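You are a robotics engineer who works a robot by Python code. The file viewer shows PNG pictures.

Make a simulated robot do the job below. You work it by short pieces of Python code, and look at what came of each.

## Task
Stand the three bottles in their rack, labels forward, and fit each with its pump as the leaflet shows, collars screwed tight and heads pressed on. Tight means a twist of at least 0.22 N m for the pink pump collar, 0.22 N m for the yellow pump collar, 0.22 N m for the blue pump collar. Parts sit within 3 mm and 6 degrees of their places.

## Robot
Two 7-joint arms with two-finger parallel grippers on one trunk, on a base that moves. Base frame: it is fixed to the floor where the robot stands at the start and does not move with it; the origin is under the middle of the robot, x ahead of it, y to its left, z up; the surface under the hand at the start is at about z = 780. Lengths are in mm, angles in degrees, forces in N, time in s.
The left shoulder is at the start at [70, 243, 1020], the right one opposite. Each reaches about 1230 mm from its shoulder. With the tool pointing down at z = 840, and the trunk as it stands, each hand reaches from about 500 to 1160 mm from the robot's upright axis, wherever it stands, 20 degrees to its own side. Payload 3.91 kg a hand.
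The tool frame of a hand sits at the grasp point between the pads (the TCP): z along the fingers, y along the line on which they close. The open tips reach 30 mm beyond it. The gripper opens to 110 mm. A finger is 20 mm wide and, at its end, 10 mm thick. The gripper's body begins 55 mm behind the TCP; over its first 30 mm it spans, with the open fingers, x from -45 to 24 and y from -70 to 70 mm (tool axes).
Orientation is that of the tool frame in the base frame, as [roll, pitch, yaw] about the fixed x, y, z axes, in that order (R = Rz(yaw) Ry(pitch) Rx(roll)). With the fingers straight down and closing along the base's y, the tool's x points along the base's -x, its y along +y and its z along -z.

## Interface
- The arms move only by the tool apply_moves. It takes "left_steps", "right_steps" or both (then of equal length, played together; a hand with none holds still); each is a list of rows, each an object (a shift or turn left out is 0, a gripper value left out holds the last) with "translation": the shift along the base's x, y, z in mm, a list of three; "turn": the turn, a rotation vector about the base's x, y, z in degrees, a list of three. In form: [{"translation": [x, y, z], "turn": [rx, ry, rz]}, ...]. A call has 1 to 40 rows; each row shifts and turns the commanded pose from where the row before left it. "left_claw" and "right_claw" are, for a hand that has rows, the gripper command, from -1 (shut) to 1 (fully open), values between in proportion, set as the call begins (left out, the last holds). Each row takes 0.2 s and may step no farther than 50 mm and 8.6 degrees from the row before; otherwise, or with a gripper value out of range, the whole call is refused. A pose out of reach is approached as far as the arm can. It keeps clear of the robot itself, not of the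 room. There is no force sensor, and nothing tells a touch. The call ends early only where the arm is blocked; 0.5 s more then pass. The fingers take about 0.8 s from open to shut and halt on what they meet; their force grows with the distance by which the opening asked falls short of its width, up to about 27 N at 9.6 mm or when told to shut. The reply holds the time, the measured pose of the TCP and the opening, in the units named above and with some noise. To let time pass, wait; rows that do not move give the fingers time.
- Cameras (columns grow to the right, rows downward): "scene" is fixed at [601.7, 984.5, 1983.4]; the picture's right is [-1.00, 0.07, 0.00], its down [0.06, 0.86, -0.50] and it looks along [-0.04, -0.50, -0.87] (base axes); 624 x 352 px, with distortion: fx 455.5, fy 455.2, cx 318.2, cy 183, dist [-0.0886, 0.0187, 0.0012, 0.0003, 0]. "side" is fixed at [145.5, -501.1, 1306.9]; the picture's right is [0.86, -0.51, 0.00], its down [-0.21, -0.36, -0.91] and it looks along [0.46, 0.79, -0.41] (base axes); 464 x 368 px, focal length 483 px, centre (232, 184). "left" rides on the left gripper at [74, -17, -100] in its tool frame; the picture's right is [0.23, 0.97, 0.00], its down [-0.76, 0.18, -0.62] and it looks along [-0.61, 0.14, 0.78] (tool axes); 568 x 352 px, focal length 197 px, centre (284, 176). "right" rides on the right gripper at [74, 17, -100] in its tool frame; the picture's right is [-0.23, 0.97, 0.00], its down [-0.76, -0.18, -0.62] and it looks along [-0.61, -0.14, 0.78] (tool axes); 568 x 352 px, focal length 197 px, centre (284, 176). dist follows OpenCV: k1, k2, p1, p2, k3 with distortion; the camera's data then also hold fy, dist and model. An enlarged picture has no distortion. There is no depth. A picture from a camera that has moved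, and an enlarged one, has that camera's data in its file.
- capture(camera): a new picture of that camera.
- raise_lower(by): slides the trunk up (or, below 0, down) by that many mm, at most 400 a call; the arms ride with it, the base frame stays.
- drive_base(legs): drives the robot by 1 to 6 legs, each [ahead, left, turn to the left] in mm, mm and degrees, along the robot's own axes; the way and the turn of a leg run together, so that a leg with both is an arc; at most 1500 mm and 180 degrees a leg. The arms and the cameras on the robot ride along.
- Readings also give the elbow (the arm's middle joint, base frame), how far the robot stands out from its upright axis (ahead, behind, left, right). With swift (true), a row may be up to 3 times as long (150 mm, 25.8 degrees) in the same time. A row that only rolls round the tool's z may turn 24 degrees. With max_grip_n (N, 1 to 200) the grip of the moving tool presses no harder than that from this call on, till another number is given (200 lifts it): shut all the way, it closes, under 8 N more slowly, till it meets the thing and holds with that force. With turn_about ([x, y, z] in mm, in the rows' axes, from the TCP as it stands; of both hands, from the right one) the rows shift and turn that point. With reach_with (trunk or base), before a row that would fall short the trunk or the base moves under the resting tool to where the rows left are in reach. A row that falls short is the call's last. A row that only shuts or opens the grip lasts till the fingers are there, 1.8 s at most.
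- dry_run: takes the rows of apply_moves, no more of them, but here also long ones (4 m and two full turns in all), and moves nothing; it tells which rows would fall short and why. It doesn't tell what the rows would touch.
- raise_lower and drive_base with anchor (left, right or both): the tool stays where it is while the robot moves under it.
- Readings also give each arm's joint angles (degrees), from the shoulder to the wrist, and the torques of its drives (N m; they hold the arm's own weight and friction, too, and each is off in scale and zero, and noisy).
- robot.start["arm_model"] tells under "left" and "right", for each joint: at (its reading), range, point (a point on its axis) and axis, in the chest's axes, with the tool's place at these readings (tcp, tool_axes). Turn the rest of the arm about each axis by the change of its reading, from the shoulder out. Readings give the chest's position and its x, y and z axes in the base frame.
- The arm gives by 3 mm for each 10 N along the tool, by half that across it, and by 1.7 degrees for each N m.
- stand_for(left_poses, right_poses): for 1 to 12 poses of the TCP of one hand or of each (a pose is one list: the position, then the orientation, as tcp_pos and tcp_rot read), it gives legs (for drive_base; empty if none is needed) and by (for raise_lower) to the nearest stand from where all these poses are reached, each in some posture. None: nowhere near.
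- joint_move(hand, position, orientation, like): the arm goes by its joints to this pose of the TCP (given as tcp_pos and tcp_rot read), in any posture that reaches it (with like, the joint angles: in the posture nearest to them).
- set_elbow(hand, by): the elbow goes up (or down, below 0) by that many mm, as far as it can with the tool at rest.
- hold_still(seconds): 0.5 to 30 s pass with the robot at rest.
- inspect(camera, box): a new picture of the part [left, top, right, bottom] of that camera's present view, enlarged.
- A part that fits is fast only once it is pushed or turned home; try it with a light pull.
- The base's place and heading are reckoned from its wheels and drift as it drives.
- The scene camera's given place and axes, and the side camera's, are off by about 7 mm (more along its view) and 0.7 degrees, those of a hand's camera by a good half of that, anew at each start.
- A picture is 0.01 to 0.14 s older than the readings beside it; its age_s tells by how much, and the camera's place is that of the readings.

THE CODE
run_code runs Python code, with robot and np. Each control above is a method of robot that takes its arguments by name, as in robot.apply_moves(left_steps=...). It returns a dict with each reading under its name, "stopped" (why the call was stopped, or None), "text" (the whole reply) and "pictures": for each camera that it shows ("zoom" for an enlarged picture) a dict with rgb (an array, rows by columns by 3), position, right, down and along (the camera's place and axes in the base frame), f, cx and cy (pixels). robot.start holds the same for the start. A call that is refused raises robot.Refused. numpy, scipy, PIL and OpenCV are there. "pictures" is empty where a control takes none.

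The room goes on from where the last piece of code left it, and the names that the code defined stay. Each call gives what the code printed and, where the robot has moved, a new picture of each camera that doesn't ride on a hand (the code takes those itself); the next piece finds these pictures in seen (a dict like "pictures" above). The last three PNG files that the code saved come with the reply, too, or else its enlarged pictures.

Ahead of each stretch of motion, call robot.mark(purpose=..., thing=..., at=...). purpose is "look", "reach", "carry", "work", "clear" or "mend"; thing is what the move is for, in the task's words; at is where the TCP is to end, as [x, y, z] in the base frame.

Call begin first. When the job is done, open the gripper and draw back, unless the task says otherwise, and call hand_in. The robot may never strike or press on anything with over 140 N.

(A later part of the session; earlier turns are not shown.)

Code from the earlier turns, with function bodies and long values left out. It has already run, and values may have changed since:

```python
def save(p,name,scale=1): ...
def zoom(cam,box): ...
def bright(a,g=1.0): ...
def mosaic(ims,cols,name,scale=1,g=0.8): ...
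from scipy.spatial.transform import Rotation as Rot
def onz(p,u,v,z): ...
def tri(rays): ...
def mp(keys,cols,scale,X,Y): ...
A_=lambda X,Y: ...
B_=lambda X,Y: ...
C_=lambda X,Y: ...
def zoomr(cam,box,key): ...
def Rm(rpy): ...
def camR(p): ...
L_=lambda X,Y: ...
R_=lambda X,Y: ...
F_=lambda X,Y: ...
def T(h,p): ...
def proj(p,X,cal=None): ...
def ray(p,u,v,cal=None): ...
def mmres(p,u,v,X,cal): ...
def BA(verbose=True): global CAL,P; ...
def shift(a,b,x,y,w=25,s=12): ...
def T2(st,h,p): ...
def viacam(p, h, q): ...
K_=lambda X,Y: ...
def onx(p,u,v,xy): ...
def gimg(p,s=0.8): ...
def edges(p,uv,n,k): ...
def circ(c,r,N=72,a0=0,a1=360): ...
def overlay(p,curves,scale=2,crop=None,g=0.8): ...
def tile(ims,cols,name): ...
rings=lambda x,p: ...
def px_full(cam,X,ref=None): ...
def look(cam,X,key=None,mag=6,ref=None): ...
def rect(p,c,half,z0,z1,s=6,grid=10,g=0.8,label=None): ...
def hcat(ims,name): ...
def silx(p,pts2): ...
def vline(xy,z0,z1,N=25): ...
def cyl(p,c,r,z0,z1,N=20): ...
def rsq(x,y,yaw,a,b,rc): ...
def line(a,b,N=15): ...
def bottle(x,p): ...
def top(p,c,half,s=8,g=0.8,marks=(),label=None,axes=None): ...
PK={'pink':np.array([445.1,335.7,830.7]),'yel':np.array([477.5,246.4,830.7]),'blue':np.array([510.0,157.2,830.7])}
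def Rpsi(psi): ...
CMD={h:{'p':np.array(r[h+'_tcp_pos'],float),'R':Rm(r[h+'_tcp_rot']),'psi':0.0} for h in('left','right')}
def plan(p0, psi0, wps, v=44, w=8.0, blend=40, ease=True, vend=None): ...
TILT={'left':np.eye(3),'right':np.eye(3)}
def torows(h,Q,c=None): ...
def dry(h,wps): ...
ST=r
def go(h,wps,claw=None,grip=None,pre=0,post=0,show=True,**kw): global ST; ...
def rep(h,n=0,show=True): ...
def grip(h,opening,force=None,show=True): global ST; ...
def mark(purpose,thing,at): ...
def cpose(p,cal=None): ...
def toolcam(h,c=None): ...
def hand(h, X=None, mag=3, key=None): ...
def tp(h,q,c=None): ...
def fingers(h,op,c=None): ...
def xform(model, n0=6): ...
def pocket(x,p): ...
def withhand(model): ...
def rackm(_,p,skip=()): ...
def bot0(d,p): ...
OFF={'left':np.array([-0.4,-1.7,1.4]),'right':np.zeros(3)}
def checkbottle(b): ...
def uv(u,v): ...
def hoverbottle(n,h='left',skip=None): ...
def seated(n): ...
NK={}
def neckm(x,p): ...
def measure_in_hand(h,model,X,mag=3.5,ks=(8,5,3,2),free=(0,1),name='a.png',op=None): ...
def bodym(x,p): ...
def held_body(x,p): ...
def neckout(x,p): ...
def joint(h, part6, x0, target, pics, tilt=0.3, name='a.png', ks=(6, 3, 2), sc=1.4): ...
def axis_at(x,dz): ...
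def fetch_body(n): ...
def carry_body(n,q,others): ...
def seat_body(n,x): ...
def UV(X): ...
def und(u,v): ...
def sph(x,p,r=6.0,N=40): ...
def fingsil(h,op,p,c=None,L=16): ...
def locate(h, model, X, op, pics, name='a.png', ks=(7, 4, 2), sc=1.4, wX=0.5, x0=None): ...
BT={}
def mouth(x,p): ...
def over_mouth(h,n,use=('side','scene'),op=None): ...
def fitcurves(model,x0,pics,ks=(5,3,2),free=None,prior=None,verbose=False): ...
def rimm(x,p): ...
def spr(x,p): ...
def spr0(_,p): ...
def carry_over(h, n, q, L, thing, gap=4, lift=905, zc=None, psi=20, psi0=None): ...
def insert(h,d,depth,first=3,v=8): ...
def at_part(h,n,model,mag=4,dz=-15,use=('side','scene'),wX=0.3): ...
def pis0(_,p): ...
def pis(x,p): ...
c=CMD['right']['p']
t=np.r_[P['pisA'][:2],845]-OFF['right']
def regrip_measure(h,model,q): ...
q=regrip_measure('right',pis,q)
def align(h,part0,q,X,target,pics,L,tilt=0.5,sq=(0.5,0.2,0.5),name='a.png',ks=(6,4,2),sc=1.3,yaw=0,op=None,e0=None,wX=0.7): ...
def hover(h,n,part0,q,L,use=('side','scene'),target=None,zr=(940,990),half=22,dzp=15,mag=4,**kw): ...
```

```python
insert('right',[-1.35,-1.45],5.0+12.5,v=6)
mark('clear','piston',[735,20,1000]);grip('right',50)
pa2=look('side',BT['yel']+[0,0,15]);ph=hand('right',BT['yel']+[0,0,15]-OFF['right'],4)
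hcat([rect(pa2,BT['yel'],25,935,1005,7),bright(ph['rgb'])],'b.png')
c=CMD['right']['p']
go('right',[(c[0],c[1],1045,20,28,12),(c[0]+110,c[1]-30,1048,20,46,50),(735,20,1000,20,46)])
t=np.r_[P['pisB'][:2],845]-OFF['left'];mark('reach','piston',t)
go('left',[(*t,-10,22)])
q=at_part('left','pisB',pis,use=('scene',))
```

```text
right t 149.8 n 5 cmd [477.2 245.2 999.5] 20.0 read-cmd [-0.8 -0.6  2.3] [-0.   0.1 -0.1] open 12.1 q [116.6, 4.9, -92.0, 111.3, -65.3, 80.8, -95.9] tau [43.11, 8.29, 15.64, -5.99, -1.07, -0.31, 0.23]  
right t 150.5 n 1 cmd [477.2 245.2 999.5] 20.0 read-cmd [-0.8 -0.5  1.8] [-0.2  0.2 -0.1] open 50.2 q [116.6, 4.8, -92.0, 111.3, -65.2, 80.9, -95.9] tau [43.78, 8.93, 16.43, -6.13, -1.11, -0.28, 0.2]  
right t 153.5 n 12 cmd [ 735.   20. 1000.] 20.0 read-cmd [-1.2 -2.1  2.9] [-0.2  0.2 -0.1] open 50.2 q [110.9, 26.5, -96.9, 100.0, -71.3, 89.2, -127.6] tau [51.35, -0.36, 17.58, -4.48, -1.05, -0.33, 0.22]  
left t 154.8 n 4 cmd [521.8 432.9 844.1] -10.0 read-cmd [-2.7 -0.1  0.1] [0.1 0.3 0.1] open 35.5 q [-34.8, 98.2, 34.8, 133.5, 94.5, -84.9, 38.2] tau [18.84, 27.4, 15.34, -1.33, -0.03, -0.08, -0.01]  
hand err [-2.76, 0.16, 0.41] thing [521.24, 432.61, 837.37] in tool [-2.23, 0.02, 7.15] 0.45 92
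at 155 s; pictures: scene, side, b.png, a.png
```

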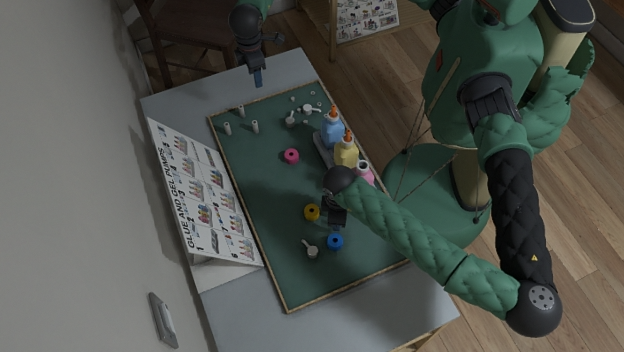

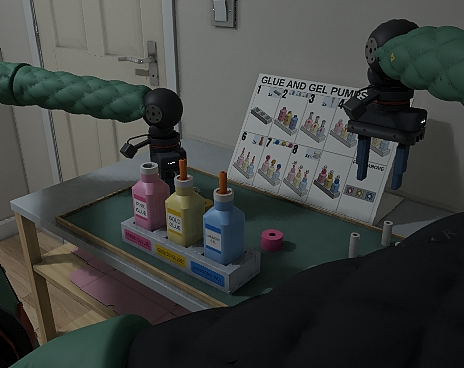

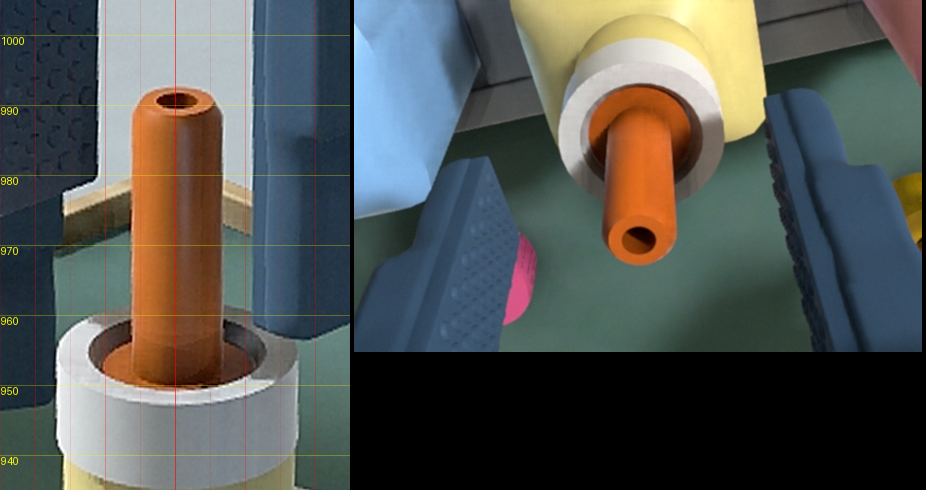

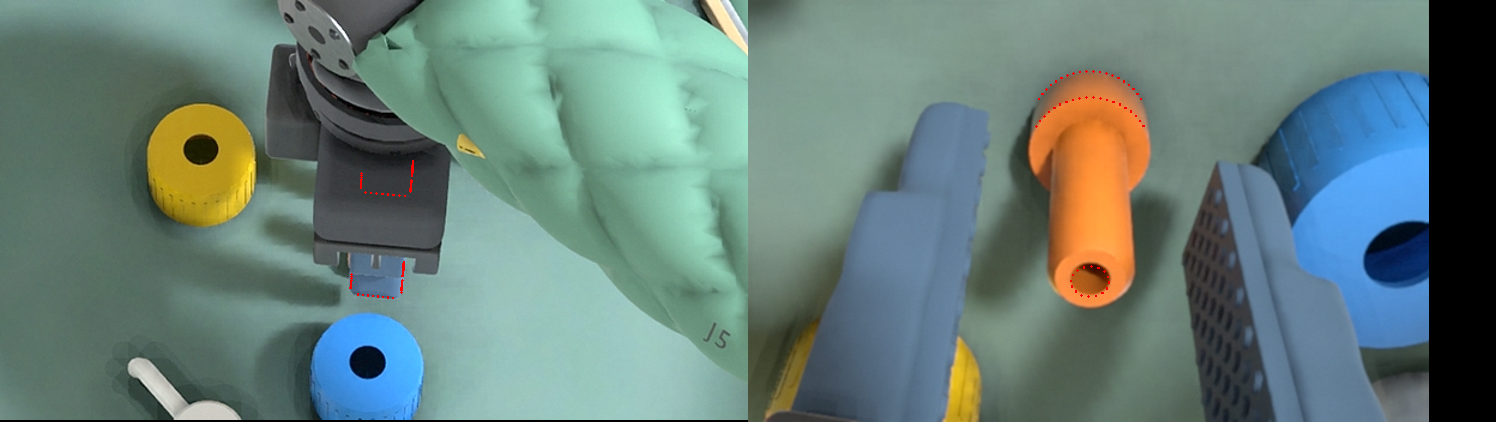

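```python
grip('left',0,force=10)
q=regrip_measure('left',pis,q)
OFF['left']=np.array([-1.5,-0.3,0.8])
carry_over('left','pink',q,50,'piston',lift=950)
d,x=hover('left','pink',pis0,q,50)
```

```text
left t 157.0 n 1 cmd [521.8 432.9 844.1] -10.0 read-cmd [-2.8 -0.3  0.6] [ 0.1 -0.1  0.2] open 12.5 q [-34.7, 98.1, 34.8, 133.6, 94.3, -84.9, 38.3] tau [18.9, 27.8, 15.29, -1.6, 0.08, -0.01, 0.0]  
held at [-2.  -0.3  7.2] 0.25
left t 159.7 n 11 cmd [ 443.8  334.9 1015.3] 20.0 read-cmd [0.4 1.8 2.2] [0.2 0.3 0.1] open 12.5 q [-21.1, 107.2, 45.2, 140.5, 117.6, -91.3, 80.7] tau [16.67, 27.86, 12.56, -8.09, -0.02, 0.05, 0.07]  
hand err [-0.53, 1.35, 1.35] [-0.03, 0.11, 0.0] in tool [-1.97, -0.15, 7.41] tilt [-0.17, -0.13] bottom [445.23, 336.6, 959.2] target moved [1.2, 0.06] 0.28
shift [0.13, -1.23, -4.29]
at 160 s; pictures: scene, side, a.png, b.png
```

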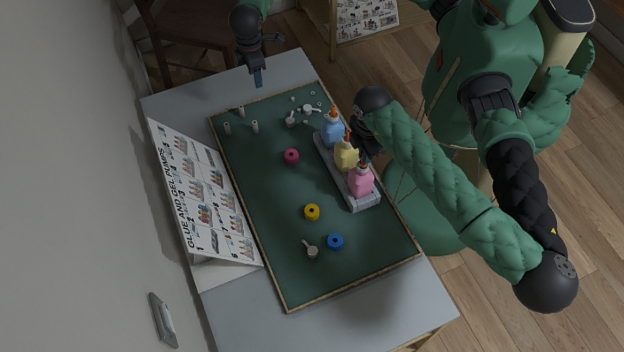

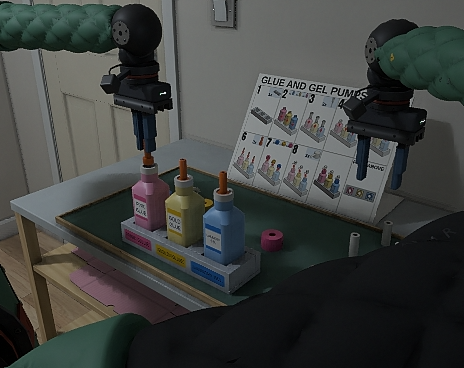

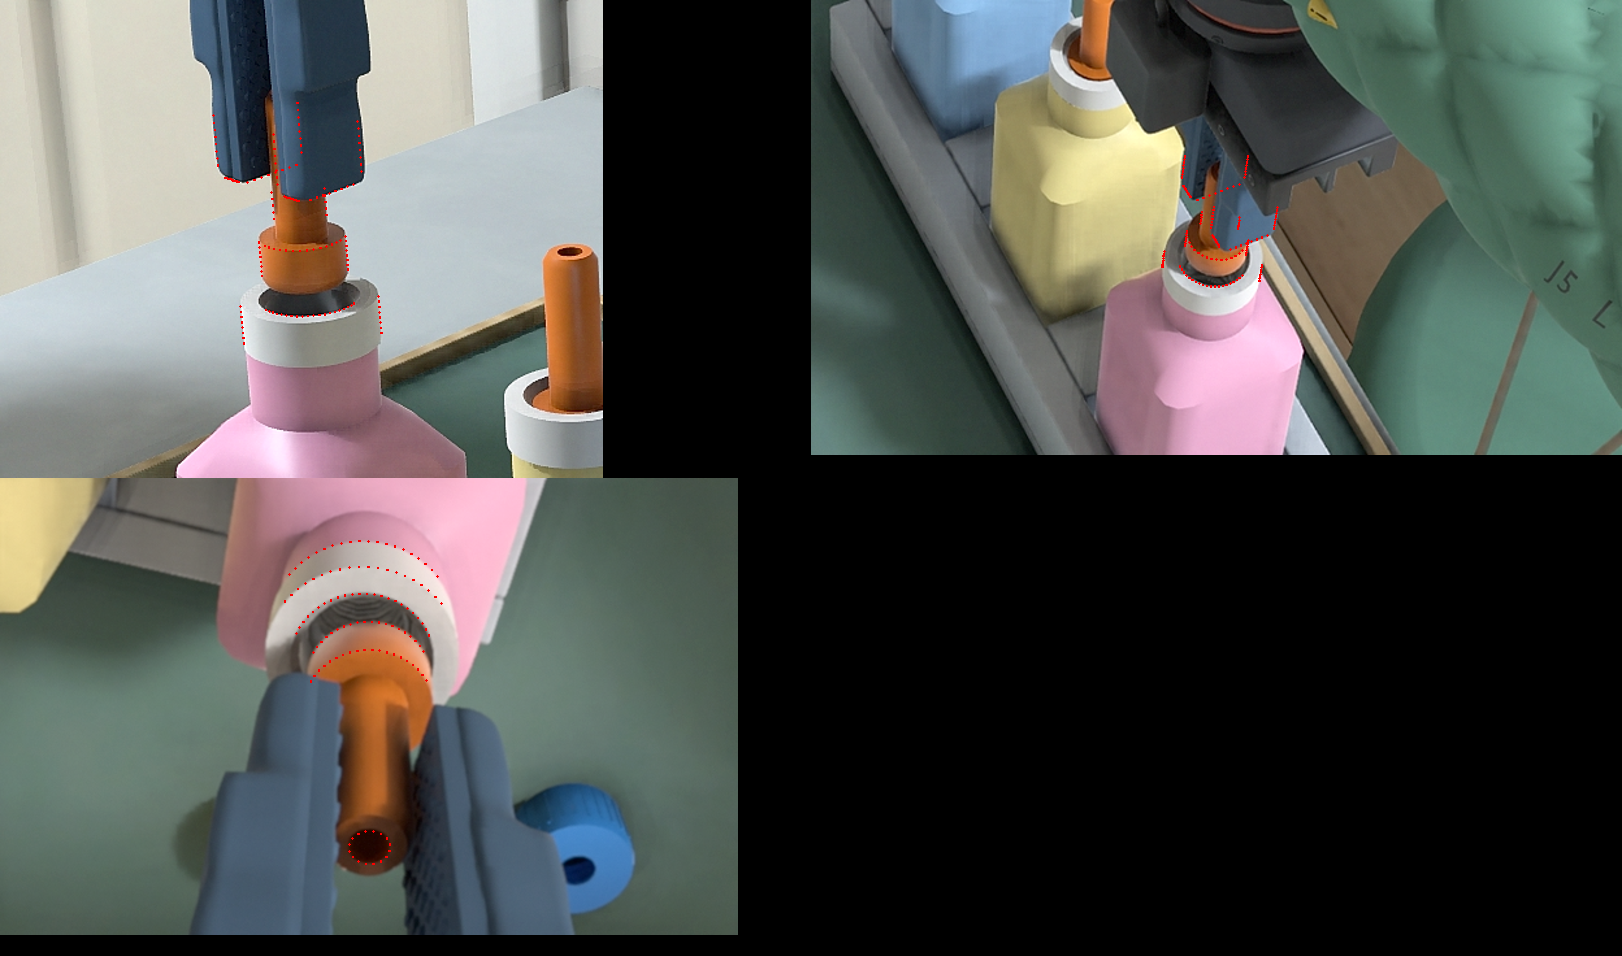

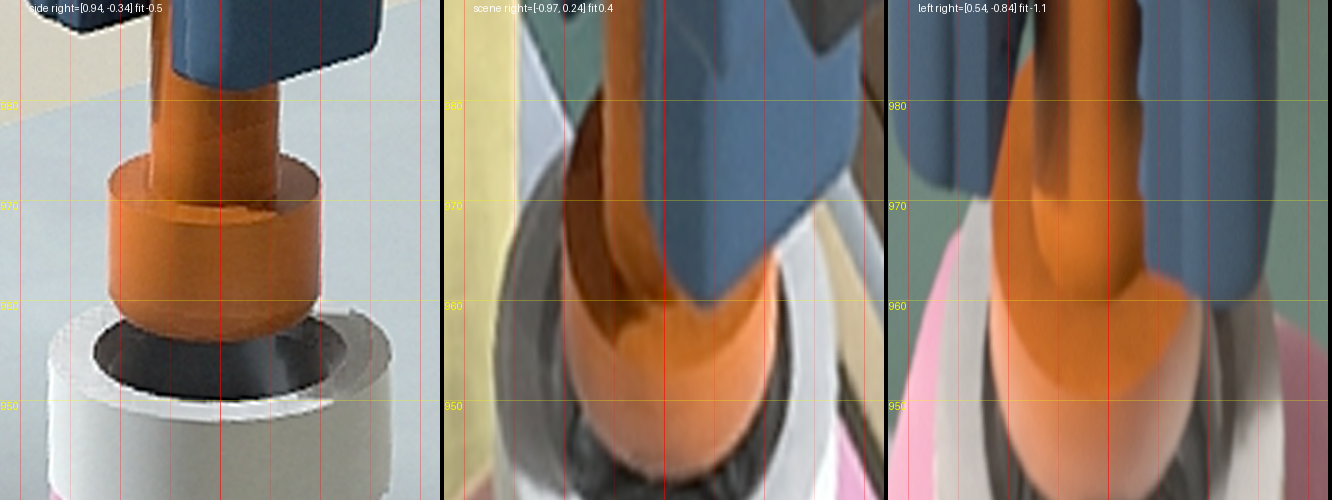

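```python
insert('left',[0.15,-1.2],4.3+12.5,v=6)
mark('clear','piston',CMD['left']['p']+[0,0,40]);grip('left',64)
pa2=look('side',BT['pink']+[0,0,15]);ph=hand('left',BT['pink']+[0,0,15]-OFF['left'],4)
hcat([rect(pa2,BT['pink'],25,935,1005,7),bright(ph['rgb'])],'b.png')
def col0(_,p):
    o=cpose(p)[0];a=np.degrees(np.arctan2(o[1],o[0]))
    if p['cam'] in('left','right'): return [circ([0,0,0],7.0,24),circ([0,0,0],21.1,24,a-55,a+55),circ([0,0,-27],22.3,20,a-50,a+50)]
    return [circ([0,0,0],7.0,16),circ([0,0,-27],22.3,20,a-60,a+60)]+cyl(p,[0,0],22.3,-25,-4,8)
def placed(m0):
    def m(x,p):
        q=dict(p);o,Rc=cpose(p);q['pose']=(o-x[:3],Rc);return [c+x[:3] for c in m0(None,q)]
    return m
col=placed(col0)
OFF['left']=np.array([-1.2,0.0,0.8])
c=CMD['left']['p'];t=np.r_[P['yelC'][:2],823.5]-OFF['left'];mark('reach','yellow collar',t)
go('left',[(c[0],c[1],1040,20,28,12),(c[0]+80,c[1]+30,1035,35,46,45),(t[0],t[1],900,65,46,35),(*t,65,22)])
q=at_part('left','yelC',col,mag=3)
```

```text
left t 160.8 n 4 cmd [443.9 333.7 998.5] 20.0 read-cmd [ 1.1 -1.   0.7] [0.2 0.3 0.1] open 12.5 q [-22.7, 107.2, 44.9, 141.3, 116.0, -90.1, 81.3] tau [17.21, 27.58, 12.52, -7.58, -0.05, 0.11, 0.14]  
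left t 162.0 n 1 cmd [443.9 333.7 998.5] 20.0 read-cmd [ 0.8 -0.8  1. ] [-0.1 -0.2  0.3] open 63.3 q [-22.6, 107.0, 44.9, 141.4, 115.8, -90.0, 81.2] tau [16.68, 27.83, 12.24, -8.05, 0.03, 0.05, 0.04]  
left t 164.9 n 12 cmd [590.1 389.2 822.7] 65.0 read-cmd [-2.   0.3  0.7] [-0.1  0.5 -0.1] open 63.3 q [-40.0, 114.2, 32.3, 127.1, 99.1, -70.7, 114.8] tau [26.38, 24.26, 15.72, -3.42, 0.05, 0.12, 0.11]  
hand err [-2.11, 0.17, 1.92] thing [589.21, 389.93, 814.59] in tool [-1.06, -0.83, 10.03] 0.64 143
at 165 s; pictures: scene, side, b.png, a.png
```

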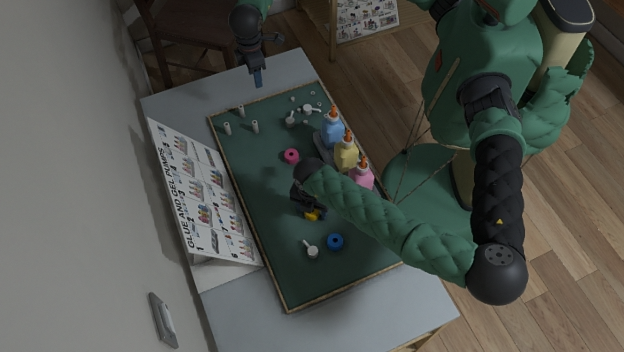

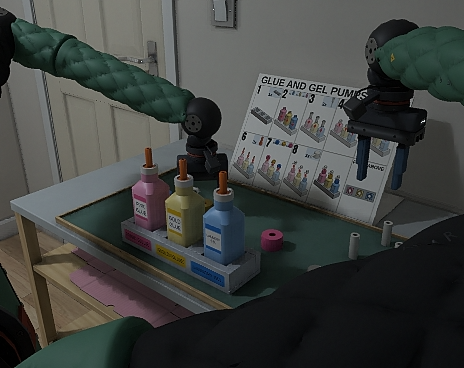

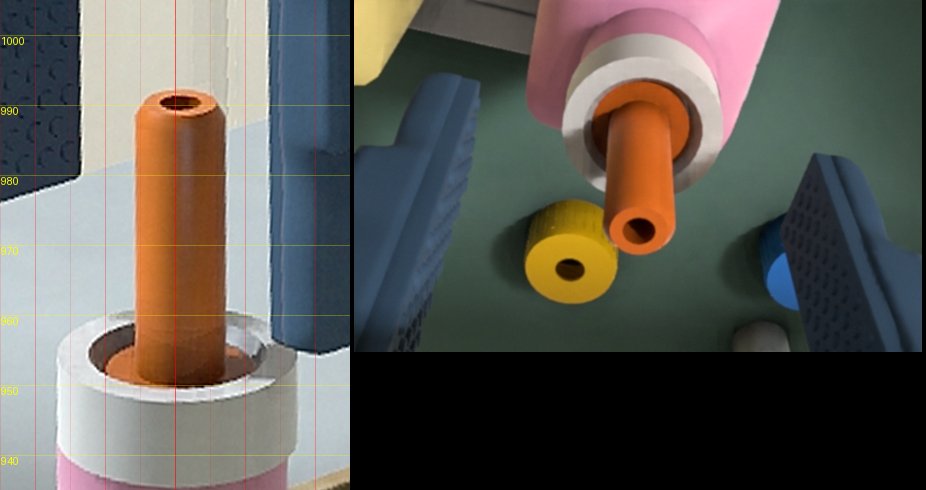

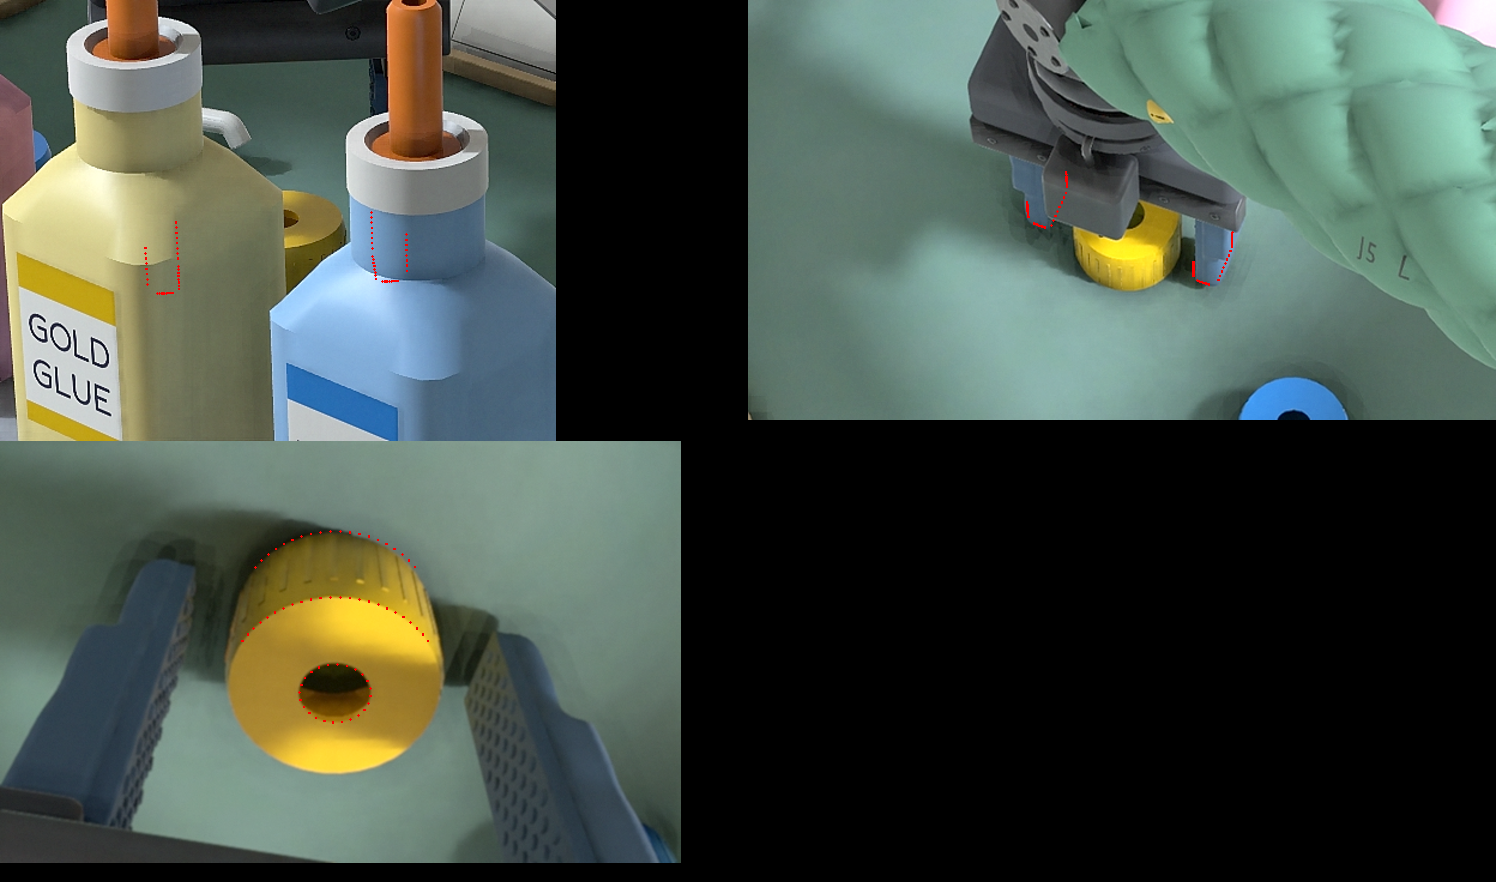

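```python
def col0(_,p):
    o=cpose(p)[0];a=np.degrees(np.arctan2(o[1],o[0]))
    if p['cam'] in('left','right'): return [circ([0,0,0],7.0,24),circ([0,0,0],21.1,24,a-50,a+50),circ([0,0,0],21.1,24,a+130,a+230),circ([0,0,-26.6],22.3,20,a-45,a+45)]
    return [circ([0,0,0],7.0,16),circ([0,0,-27],22.3,20,a-50,a+50),circ([0,0,0],21.1,20,a-50,a+50),circ([0,0,0],21.1,16,a+140,a+220)]
col=placed(col0)
def in_hand(h,model,q,mag=3,free=(0,1,2),name=None,ks=(7,4,2)):
    ph=hand(h,tp(h,[0,0,q[2]+8]),mag);x,e,m=fitcurves(model,tp(h,q),[ph],ks=ks,free=list(free));q=(x[:3]-CMD[h]['p'])@CMD[h]['R'];print('in hand',q.round(2).tolist(),round(e,2))
    if name: tile([overlay(ph,model(x,ph),1.3)],1,name)
    return q
q=in_hand('left',col,q)
def close_on(h,dq,force):
    c=CMD[h]['p']+CMD[h]['R']@np.array(dq,float);go(h,[(*c,CMD[h]['psi'],10)],claw=0,grip=force,post=5)
close_on('left',[q[0],q[1],0],10)
q=in_hand('left',col,np.array([0,0,q[2]]),name='a.png')
ST_={}
out=[]
def stemm(x,p):
    return [circ(x[:3],2.75,14)]+cyl(p,x,6.5,x[2]-14,x[2]-4,8)
for n in PK:
    X=np.r_[BT[n][:2],991];ps=[look('side',X-[0,0,20]),look('scene',X-[0,0,20])]
    x,e,m=fitcurves(stemm,X,ps,ks=(4,2,1.5));ST_[n]=x;xm,e2,m=fitcurves(mouth,BT[n],ps,ks=(3,2),free=[0,1]);print(n,'stem',x.round(2).tolist(),round(e,2),'mouth',xm.round(2).tolist(),round(e2,2));out+=[overlay(p,stemm(x,p)+mouth(xm,p),1.5,(X-[0,0,20],150)) for p in ps]
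tile(out,6,'b.png')
```

```text
in hand [-1.64, -0.78, 11.05] 0.23
left t 166.8 n 6 cmd [591.5 390.4 822.7] 65.0 read-cmd [-1.4 -0.7  1.5] [ 0.2  0.5 -0.2] open 43.1 q [-40.1, 114.6, 32.2, 127.0, 98.9, -70.7, 115.0] tau [26.68, 21.37, 14.75, -3.18, -0.02, -0.07, -0.04]  
in hand [-0.55, 0.07, 10.38] 0.22
pink stem [445.5, 333.56, 990.86] 0.23 mouth [445.21, 334.28, 954.91] 0.21
yel stem [476.89, 244.83, 990.94] 0.24 mouth [477.07, 245.33, 954.91] 0.27
blue stem [510.1, 156.6, 990.93] 0.24 mouth [510.3, 156.39, 954.99] 0.29
at 167 s; pictures: scene, side, a.png, b.png
```

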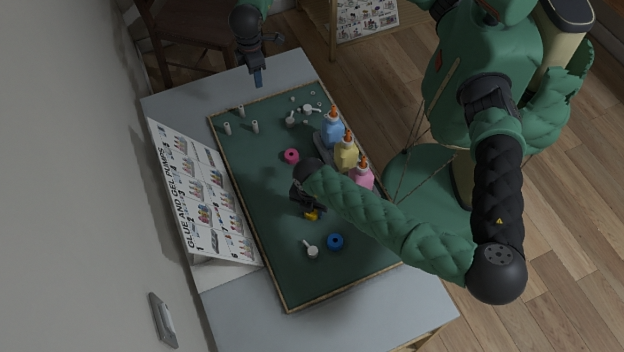

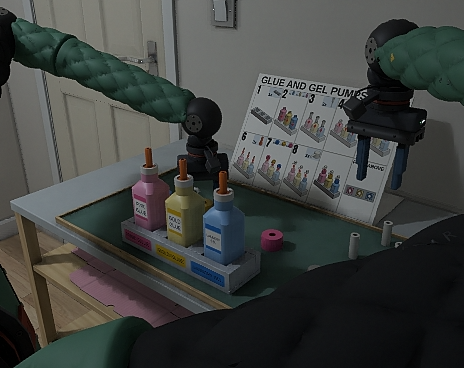

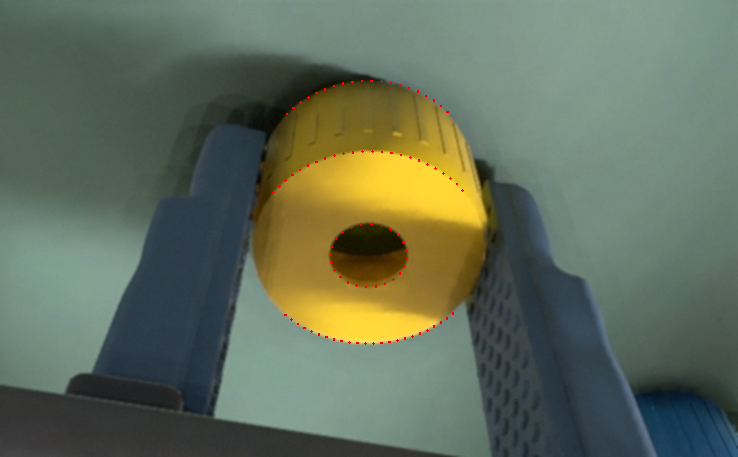

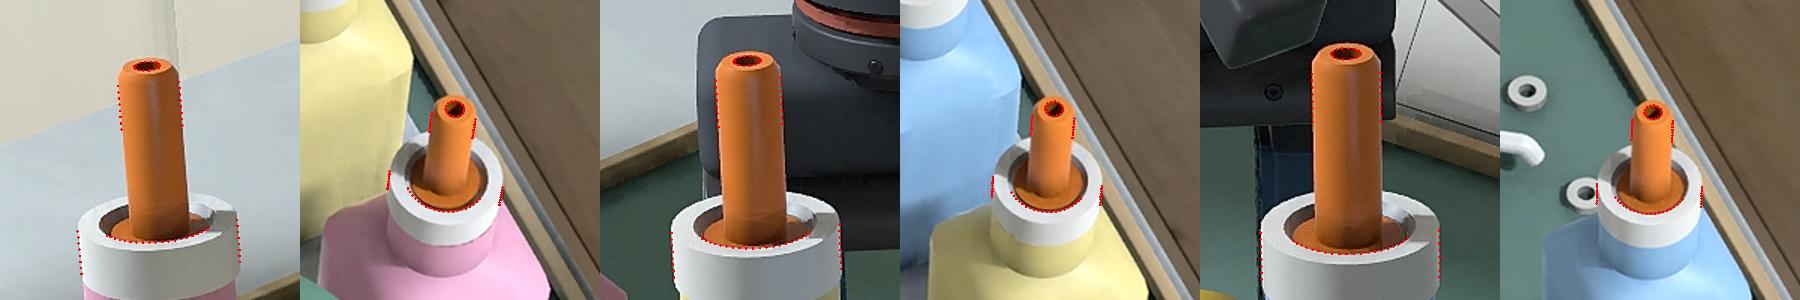

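```python
def carry_collar(n,q,thing,psi=65,lift=905):
    h='left';c=CMD[h]['p'];X=np.r_[(ST_[n][:2]+NK[n][:2])/2,999.5];t=X-Rpsi(psi)@np.array([q[0],0,q[2]])-OFF[h];mark('carry',thing,t-[0,0,38])
    d=(c-t)[:2];D=np.linalg.norm(d);d/=D;p0=CMD[h]['psi']
    go(h,[(c[0],c[1],lift,p0,32,40),(*(t[:2]+d*min(85,D*.6)),1060,psi+(p0-psi)*.1,46,40),(t[0],t[1],1056,psi,30,12),(*t,psi,14)])
def flangem(x,p):
    o=cpose(p)[0];a=np.degrees(np.arctan2(o[1]-x[1],o[0]-x[0]))
    return [circ([x[0],x[1],x[2]-12],17.2,20,a-55,a+55),circ(x[:3],17.2,20,a-55,a+55)]+(cyl(p,x,17.2,x[2]-11,x[2]-1,8) if p['cam']=='side' else [])
carry_collar('yel',q,'yellow collar')
BT['yel']=np.r_[477.07,245.33,954.9]
d,x=hover('left','yel',col0,q,27,target=flangem,zr=(935,1010),half=28,dzp=25,mag=3,wX=0.2)
```

```text
left t 170.0 n 14 cmd [ 478.2  244.9 1009.1] 65.0 read-cmd [-0.   0.4 -0.1] [-0.1  0.3 -0.1] open 42.9 q [-25.7, 123.8, 45.6, 138.4, 121.1, -76.8, 130.2] tau [23.16, 19.82, 12.34, -8.53, -0.11, -0.01, 0.04]  
hand err [-0.96, -0.26, 1.86] [-0.02, 0.05, 0.01] in tool [-0.37, 0.06, 9.92] tilt [-0.05, -0.09] bottom [477.43, 244.9, 974.01] target moved [0.15, 0.01] 0.36
shift [-0.21, 0.44, -19.11]
at 170 s; pictures: scene, side, a.png, b.png
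```

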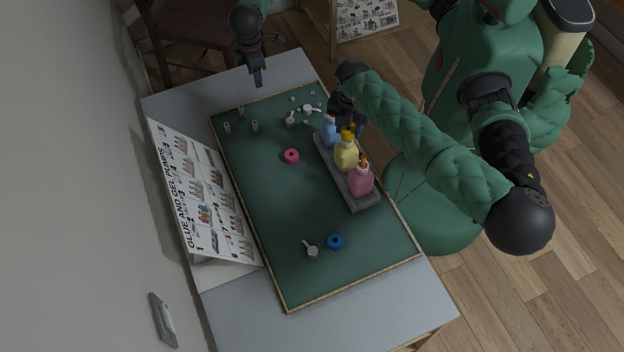

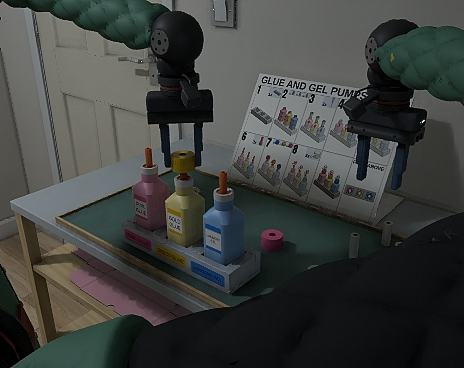

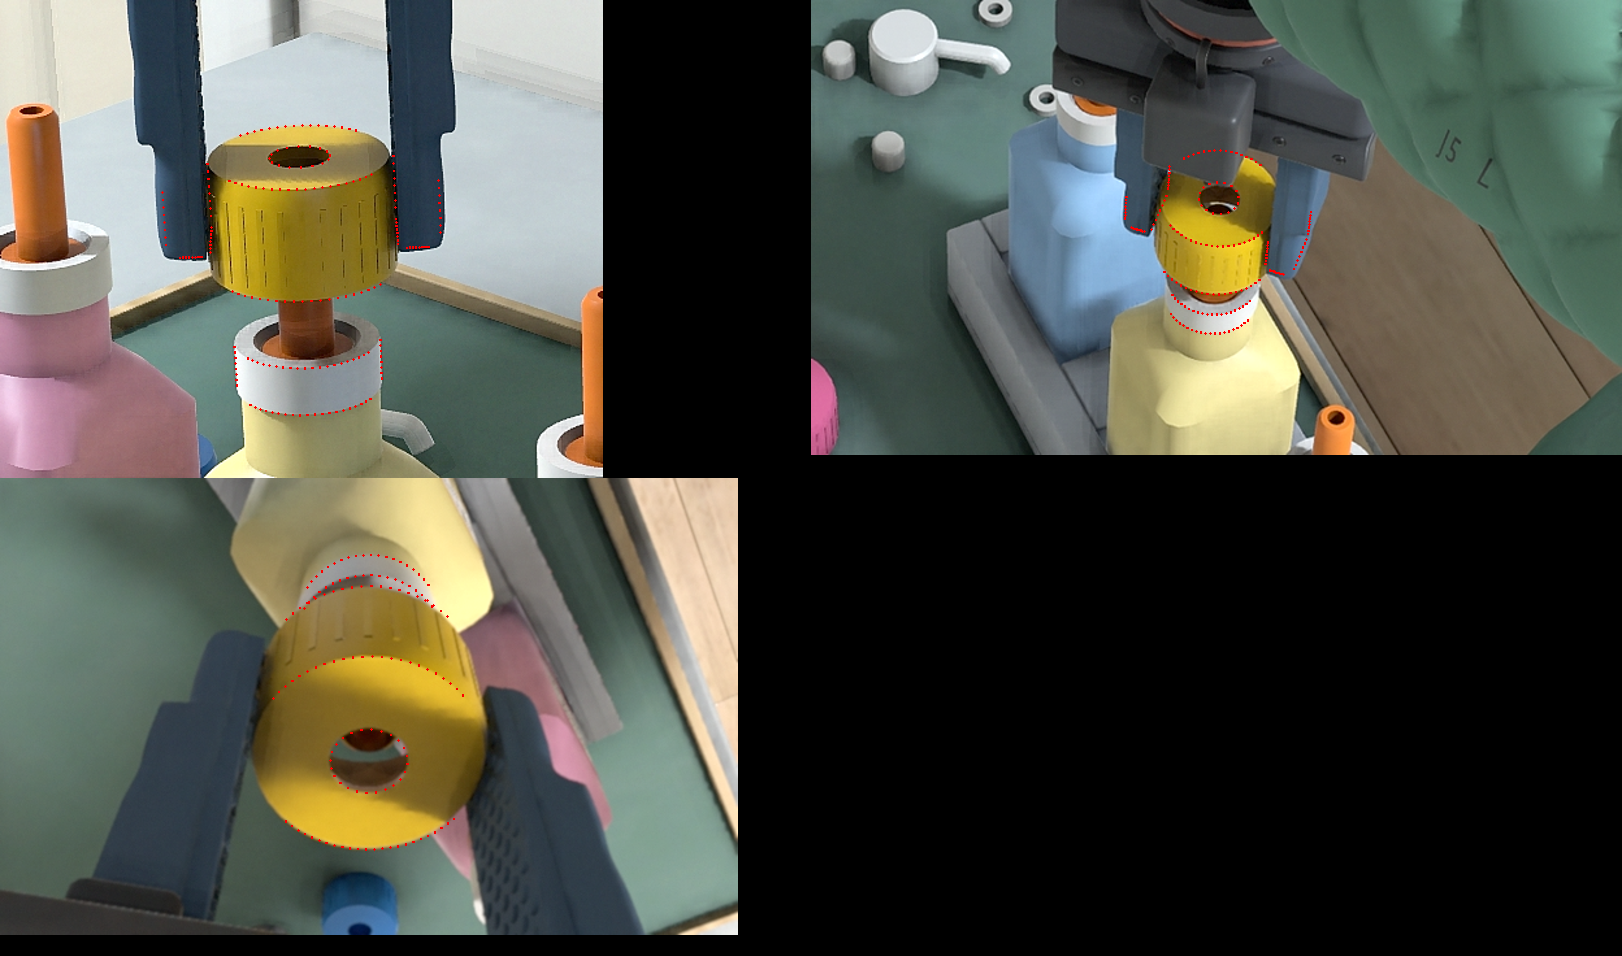

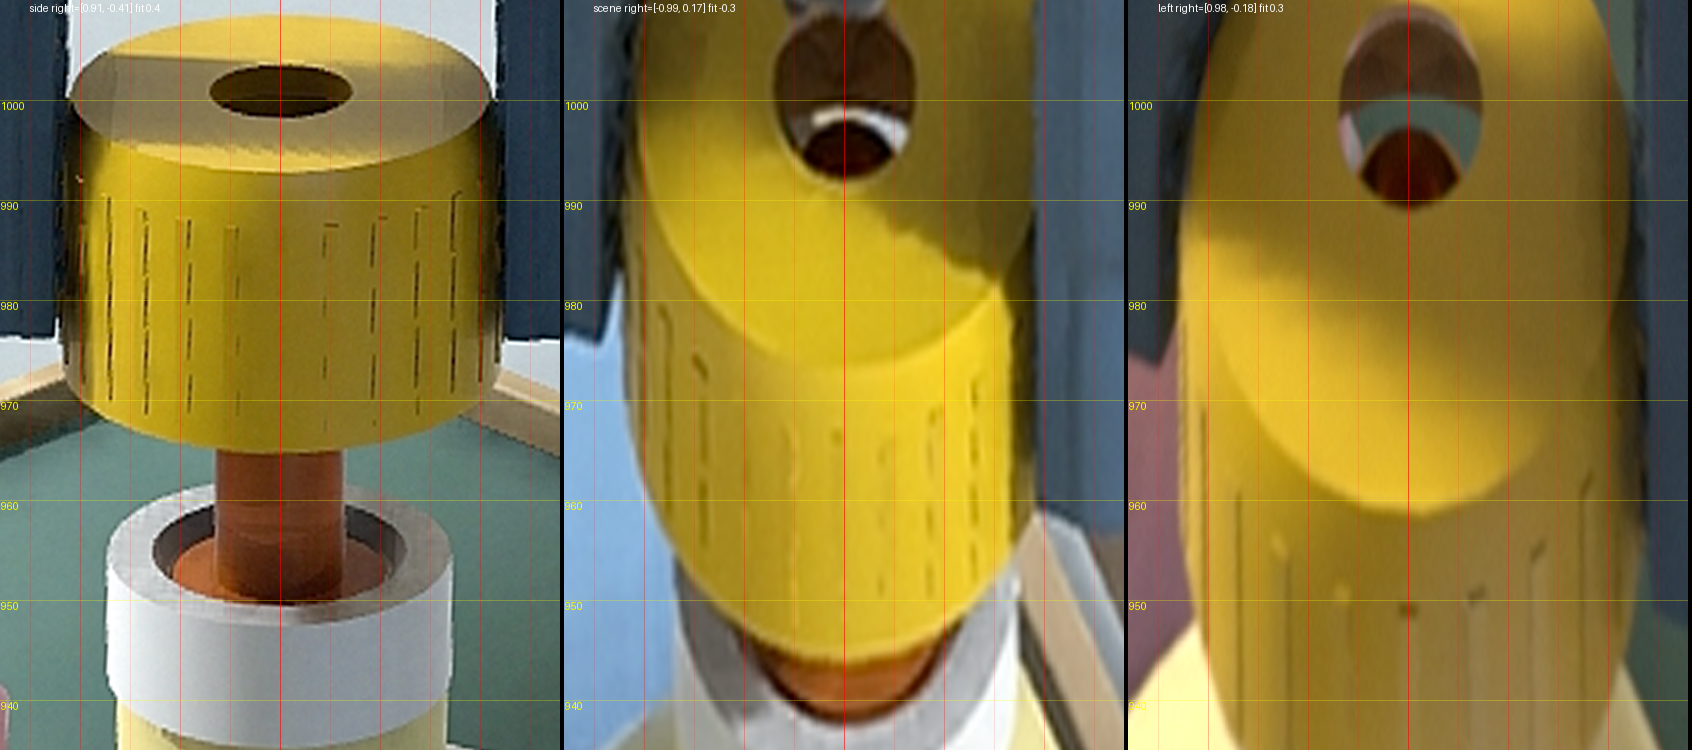

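```python
c=CMD['left']['p'].copy()
go('left',[(c[0]-.2,c[1]+.3,c[2]-14,65,5,1),(c[0]-.1,c[1]+.6,c[2]-24,65,6,1),(c[0]+.2,c[1]+1.1,c[2]-36,65,6)])
def colside(_,p):
    o=cpose(p)[0];a=np.degrees(np.arctan2(o[1],o[0]))
    return [circ([0,0,-27],22.3,20,a-45,a+45),circ([0,0,0],21.1,20,a-45,a+45),circ([0,0,0],7.0,10,a-70,a+70)]
def collar_state(n,z,name='a.png',use=('side','scene'),fing=True):
    X=np.r_[NK[n][:2],z];ps=[look(k,X) for k in use];m=placed(colside)
    x,e,k=fitcurves(m,X,ps,ks=(7,4,2),prior=lambda x:(x[:2]-X[:2])/1.)
    s,e2,k=fitcurves(stemm,np.r_[x[:2],991],ps[:1],ks=(5,3,2),free=[0,2]);print('collar top',x.round(2).tolist(),round(e,2),'stem',s.round(2).tolist(),round(e2,2))
    if name: hcat([rect(ps[0],x,38,915,1005,7)]+[overlay(p,m(x,p),1.6,(x,310)) for p in ps[1:]],name)
    return x
xc=collar_state('yel',965)
q=in_hand('left',col,q)
```

```text
left t 171.7 n 7 cmd [478.4 246.  973.1] 65.0 read-cmd [-0.3  0.1  4.3] [-0.1  0.2 -0.1] open 42.9 q [-28.1, 123.8, 43.8, 140.1, 117.2, -74.0, 131.6] tau [20.37, 20.3, 10.34, -6.37, 0.08, 0.22, 0.02]  
collar top [476.68, 245.54, 967.41] 0.27 stem [475.94, 245.54, 990.46] 0.25
in hand [-0.59, 0.04, 10.3] 0.3
at 172 s; pictures: scene, side, a.png
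```

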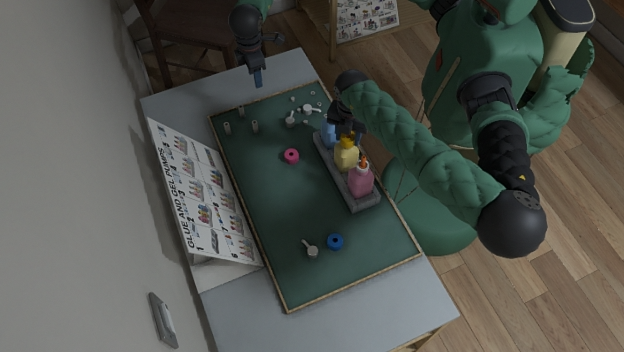

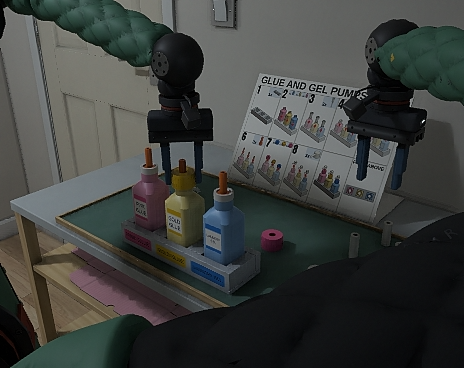

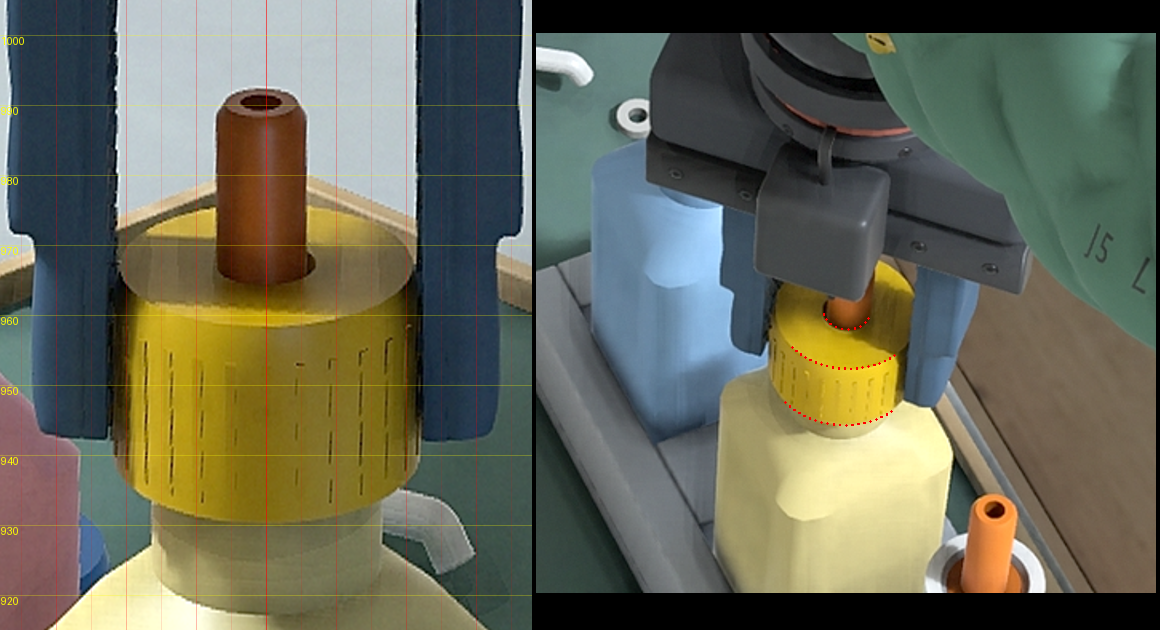

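```python
def twist(h,dpsi,dz=0,dxy=(0,0),q=None,step=22.,claw=None,grip=None,post=0,pre=0,ease=True,show=True):
    global ST
    c=CMD[h];off=np.zeros(3) if q is None else np.array([q[0],0,0.]);cen=c['p']+c['R']@off
    n=int(np.ceil(abs(dpsi)/step+(1 if ease else 0)));w=np.ones(n)
    if ease and n>2: w[0]=w[-1]=.5
    s=np.cumsum(w)/w.sum();Q=[np.r_[c['p'],c['psi']]]*pre
    for t in s:
        ps=c['psi']+dpsi*t;Q.append(np.r_[cen+np.array([dxy[0],dxy[1],dz])*t-TILT[h]@Rpsi(ps)@off,ps])
    Q+=[Q[-1]]*post
    rows,cn=torows(h,np.array(Q));a={h+'_steps':rows}
    if claw is not None: a[h+'_claw']=float(claw/55.-1)
    if grip is not None: a['max_grip_n']=grip
    ST=robot.apply_moves(**a);CMD[h].update(cn);rep(h,len(Q),show);return ST
mark('work','yellow collar',CMD['left']['p']-[0,0,8])
try: twist('left',-120,dz=-0.5,dxy=(0.5,0),q=q)
except robot.Refused as e: print('refused',e)
print([l for l in ST['text'].split('\n') if 'allow' in l])
xc=collar_state('yel',966)
```

```text
left t 173.6 n 7 cmd [478.9 247.  972.6] -55.0 read-cmd [-0.9 -1.   3.4] [-0.1 -0.1 -0. ] open 42.9 q [-39.7, 118.8, 57.4, 140.2, 113.8, -81.3, 15.6] tau [23.16, 18.59, 11.52, -6.46, -0.1, -0.08, 0.14]  
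["left joints allow a turn about the tool's z of: [190.0, -170.0]"]
collar top [477.31, 246.21, 966.6] 0.29 stem [476.34, 246.21, 990.53] 0.23
at 174 s; pictures: scene, side, a.png
```

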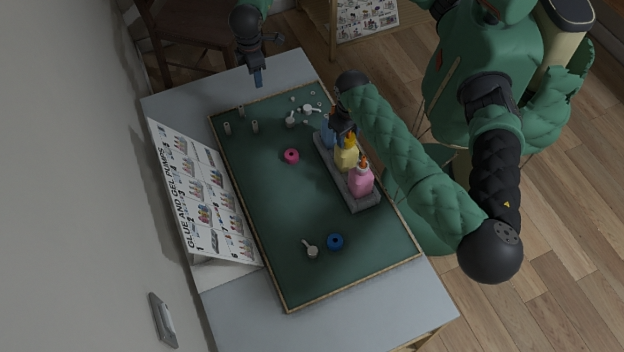

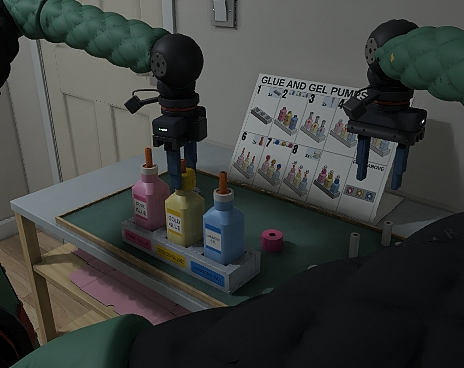

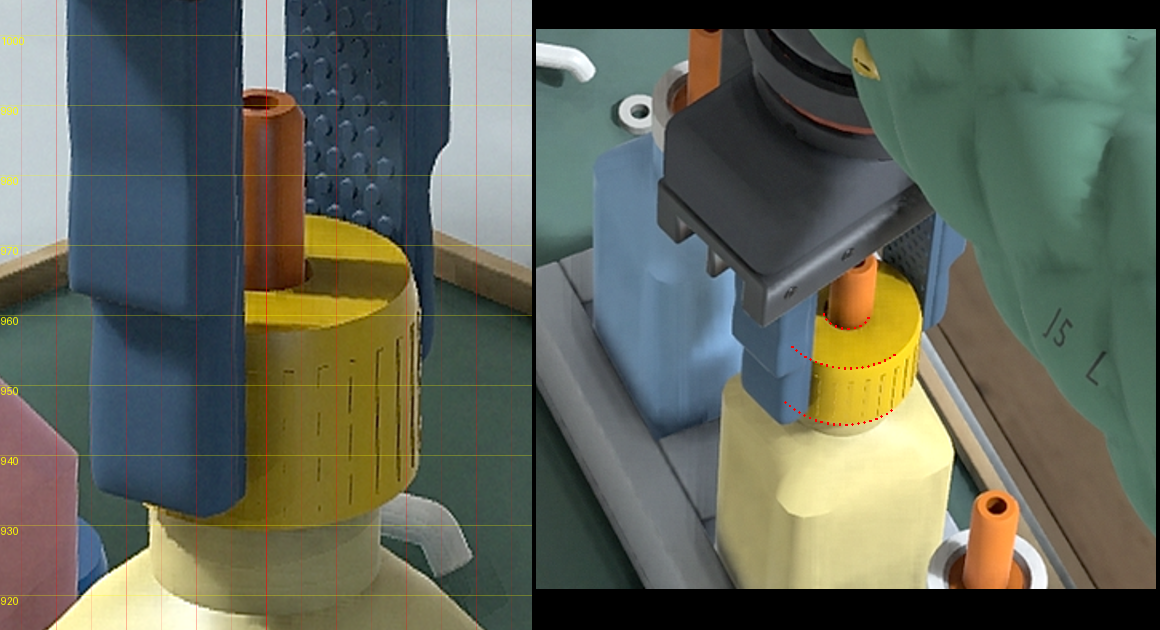

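```python
q_prev=q;q=in_hand('left',col,q);ph_a=hand('left',tp('left',[15,0,22]),5)
twist('left',-180,dz=-1.3,q=q)
print([l for l in ST['text'].split('\n') if 'allow' in l])
xc=collar_state('yel',965);q=in_hand('left',col,q);ph_b=hand('left',tp('left',[15,0,22]),5)
tile([bright(ph_a['rgb']),bright(ph_b['rgb'])],2,'b.png')
```

```text
in hand [-1.0, 0.2, 10.7] 0.26
left t 176.6 n 10 cmd [480.  245.4 971.3] -235.0 read-cmd [-1.2 -0.2  2.9] [ 0.1  0.3 -0.1] open 42.8 q [-47.3, 117.3, 65.7, 140.0, 112.8, -85.3, -162.9] tau [24.64, 16.14, 12.47, -6.46, -0.04, 0.2, -0.01]  
["left joints allow a turn about the tool's z of: [10.0, -360.0]"]
collar top [478.41, 244.09, 965.22] 0.29 stem [477.61, 244.09, 990.63] 0.24
in hand [-0.79, 0.15, 10.19] 0.47
at 177 s; pictures: scene, side, a.png, b.png
```

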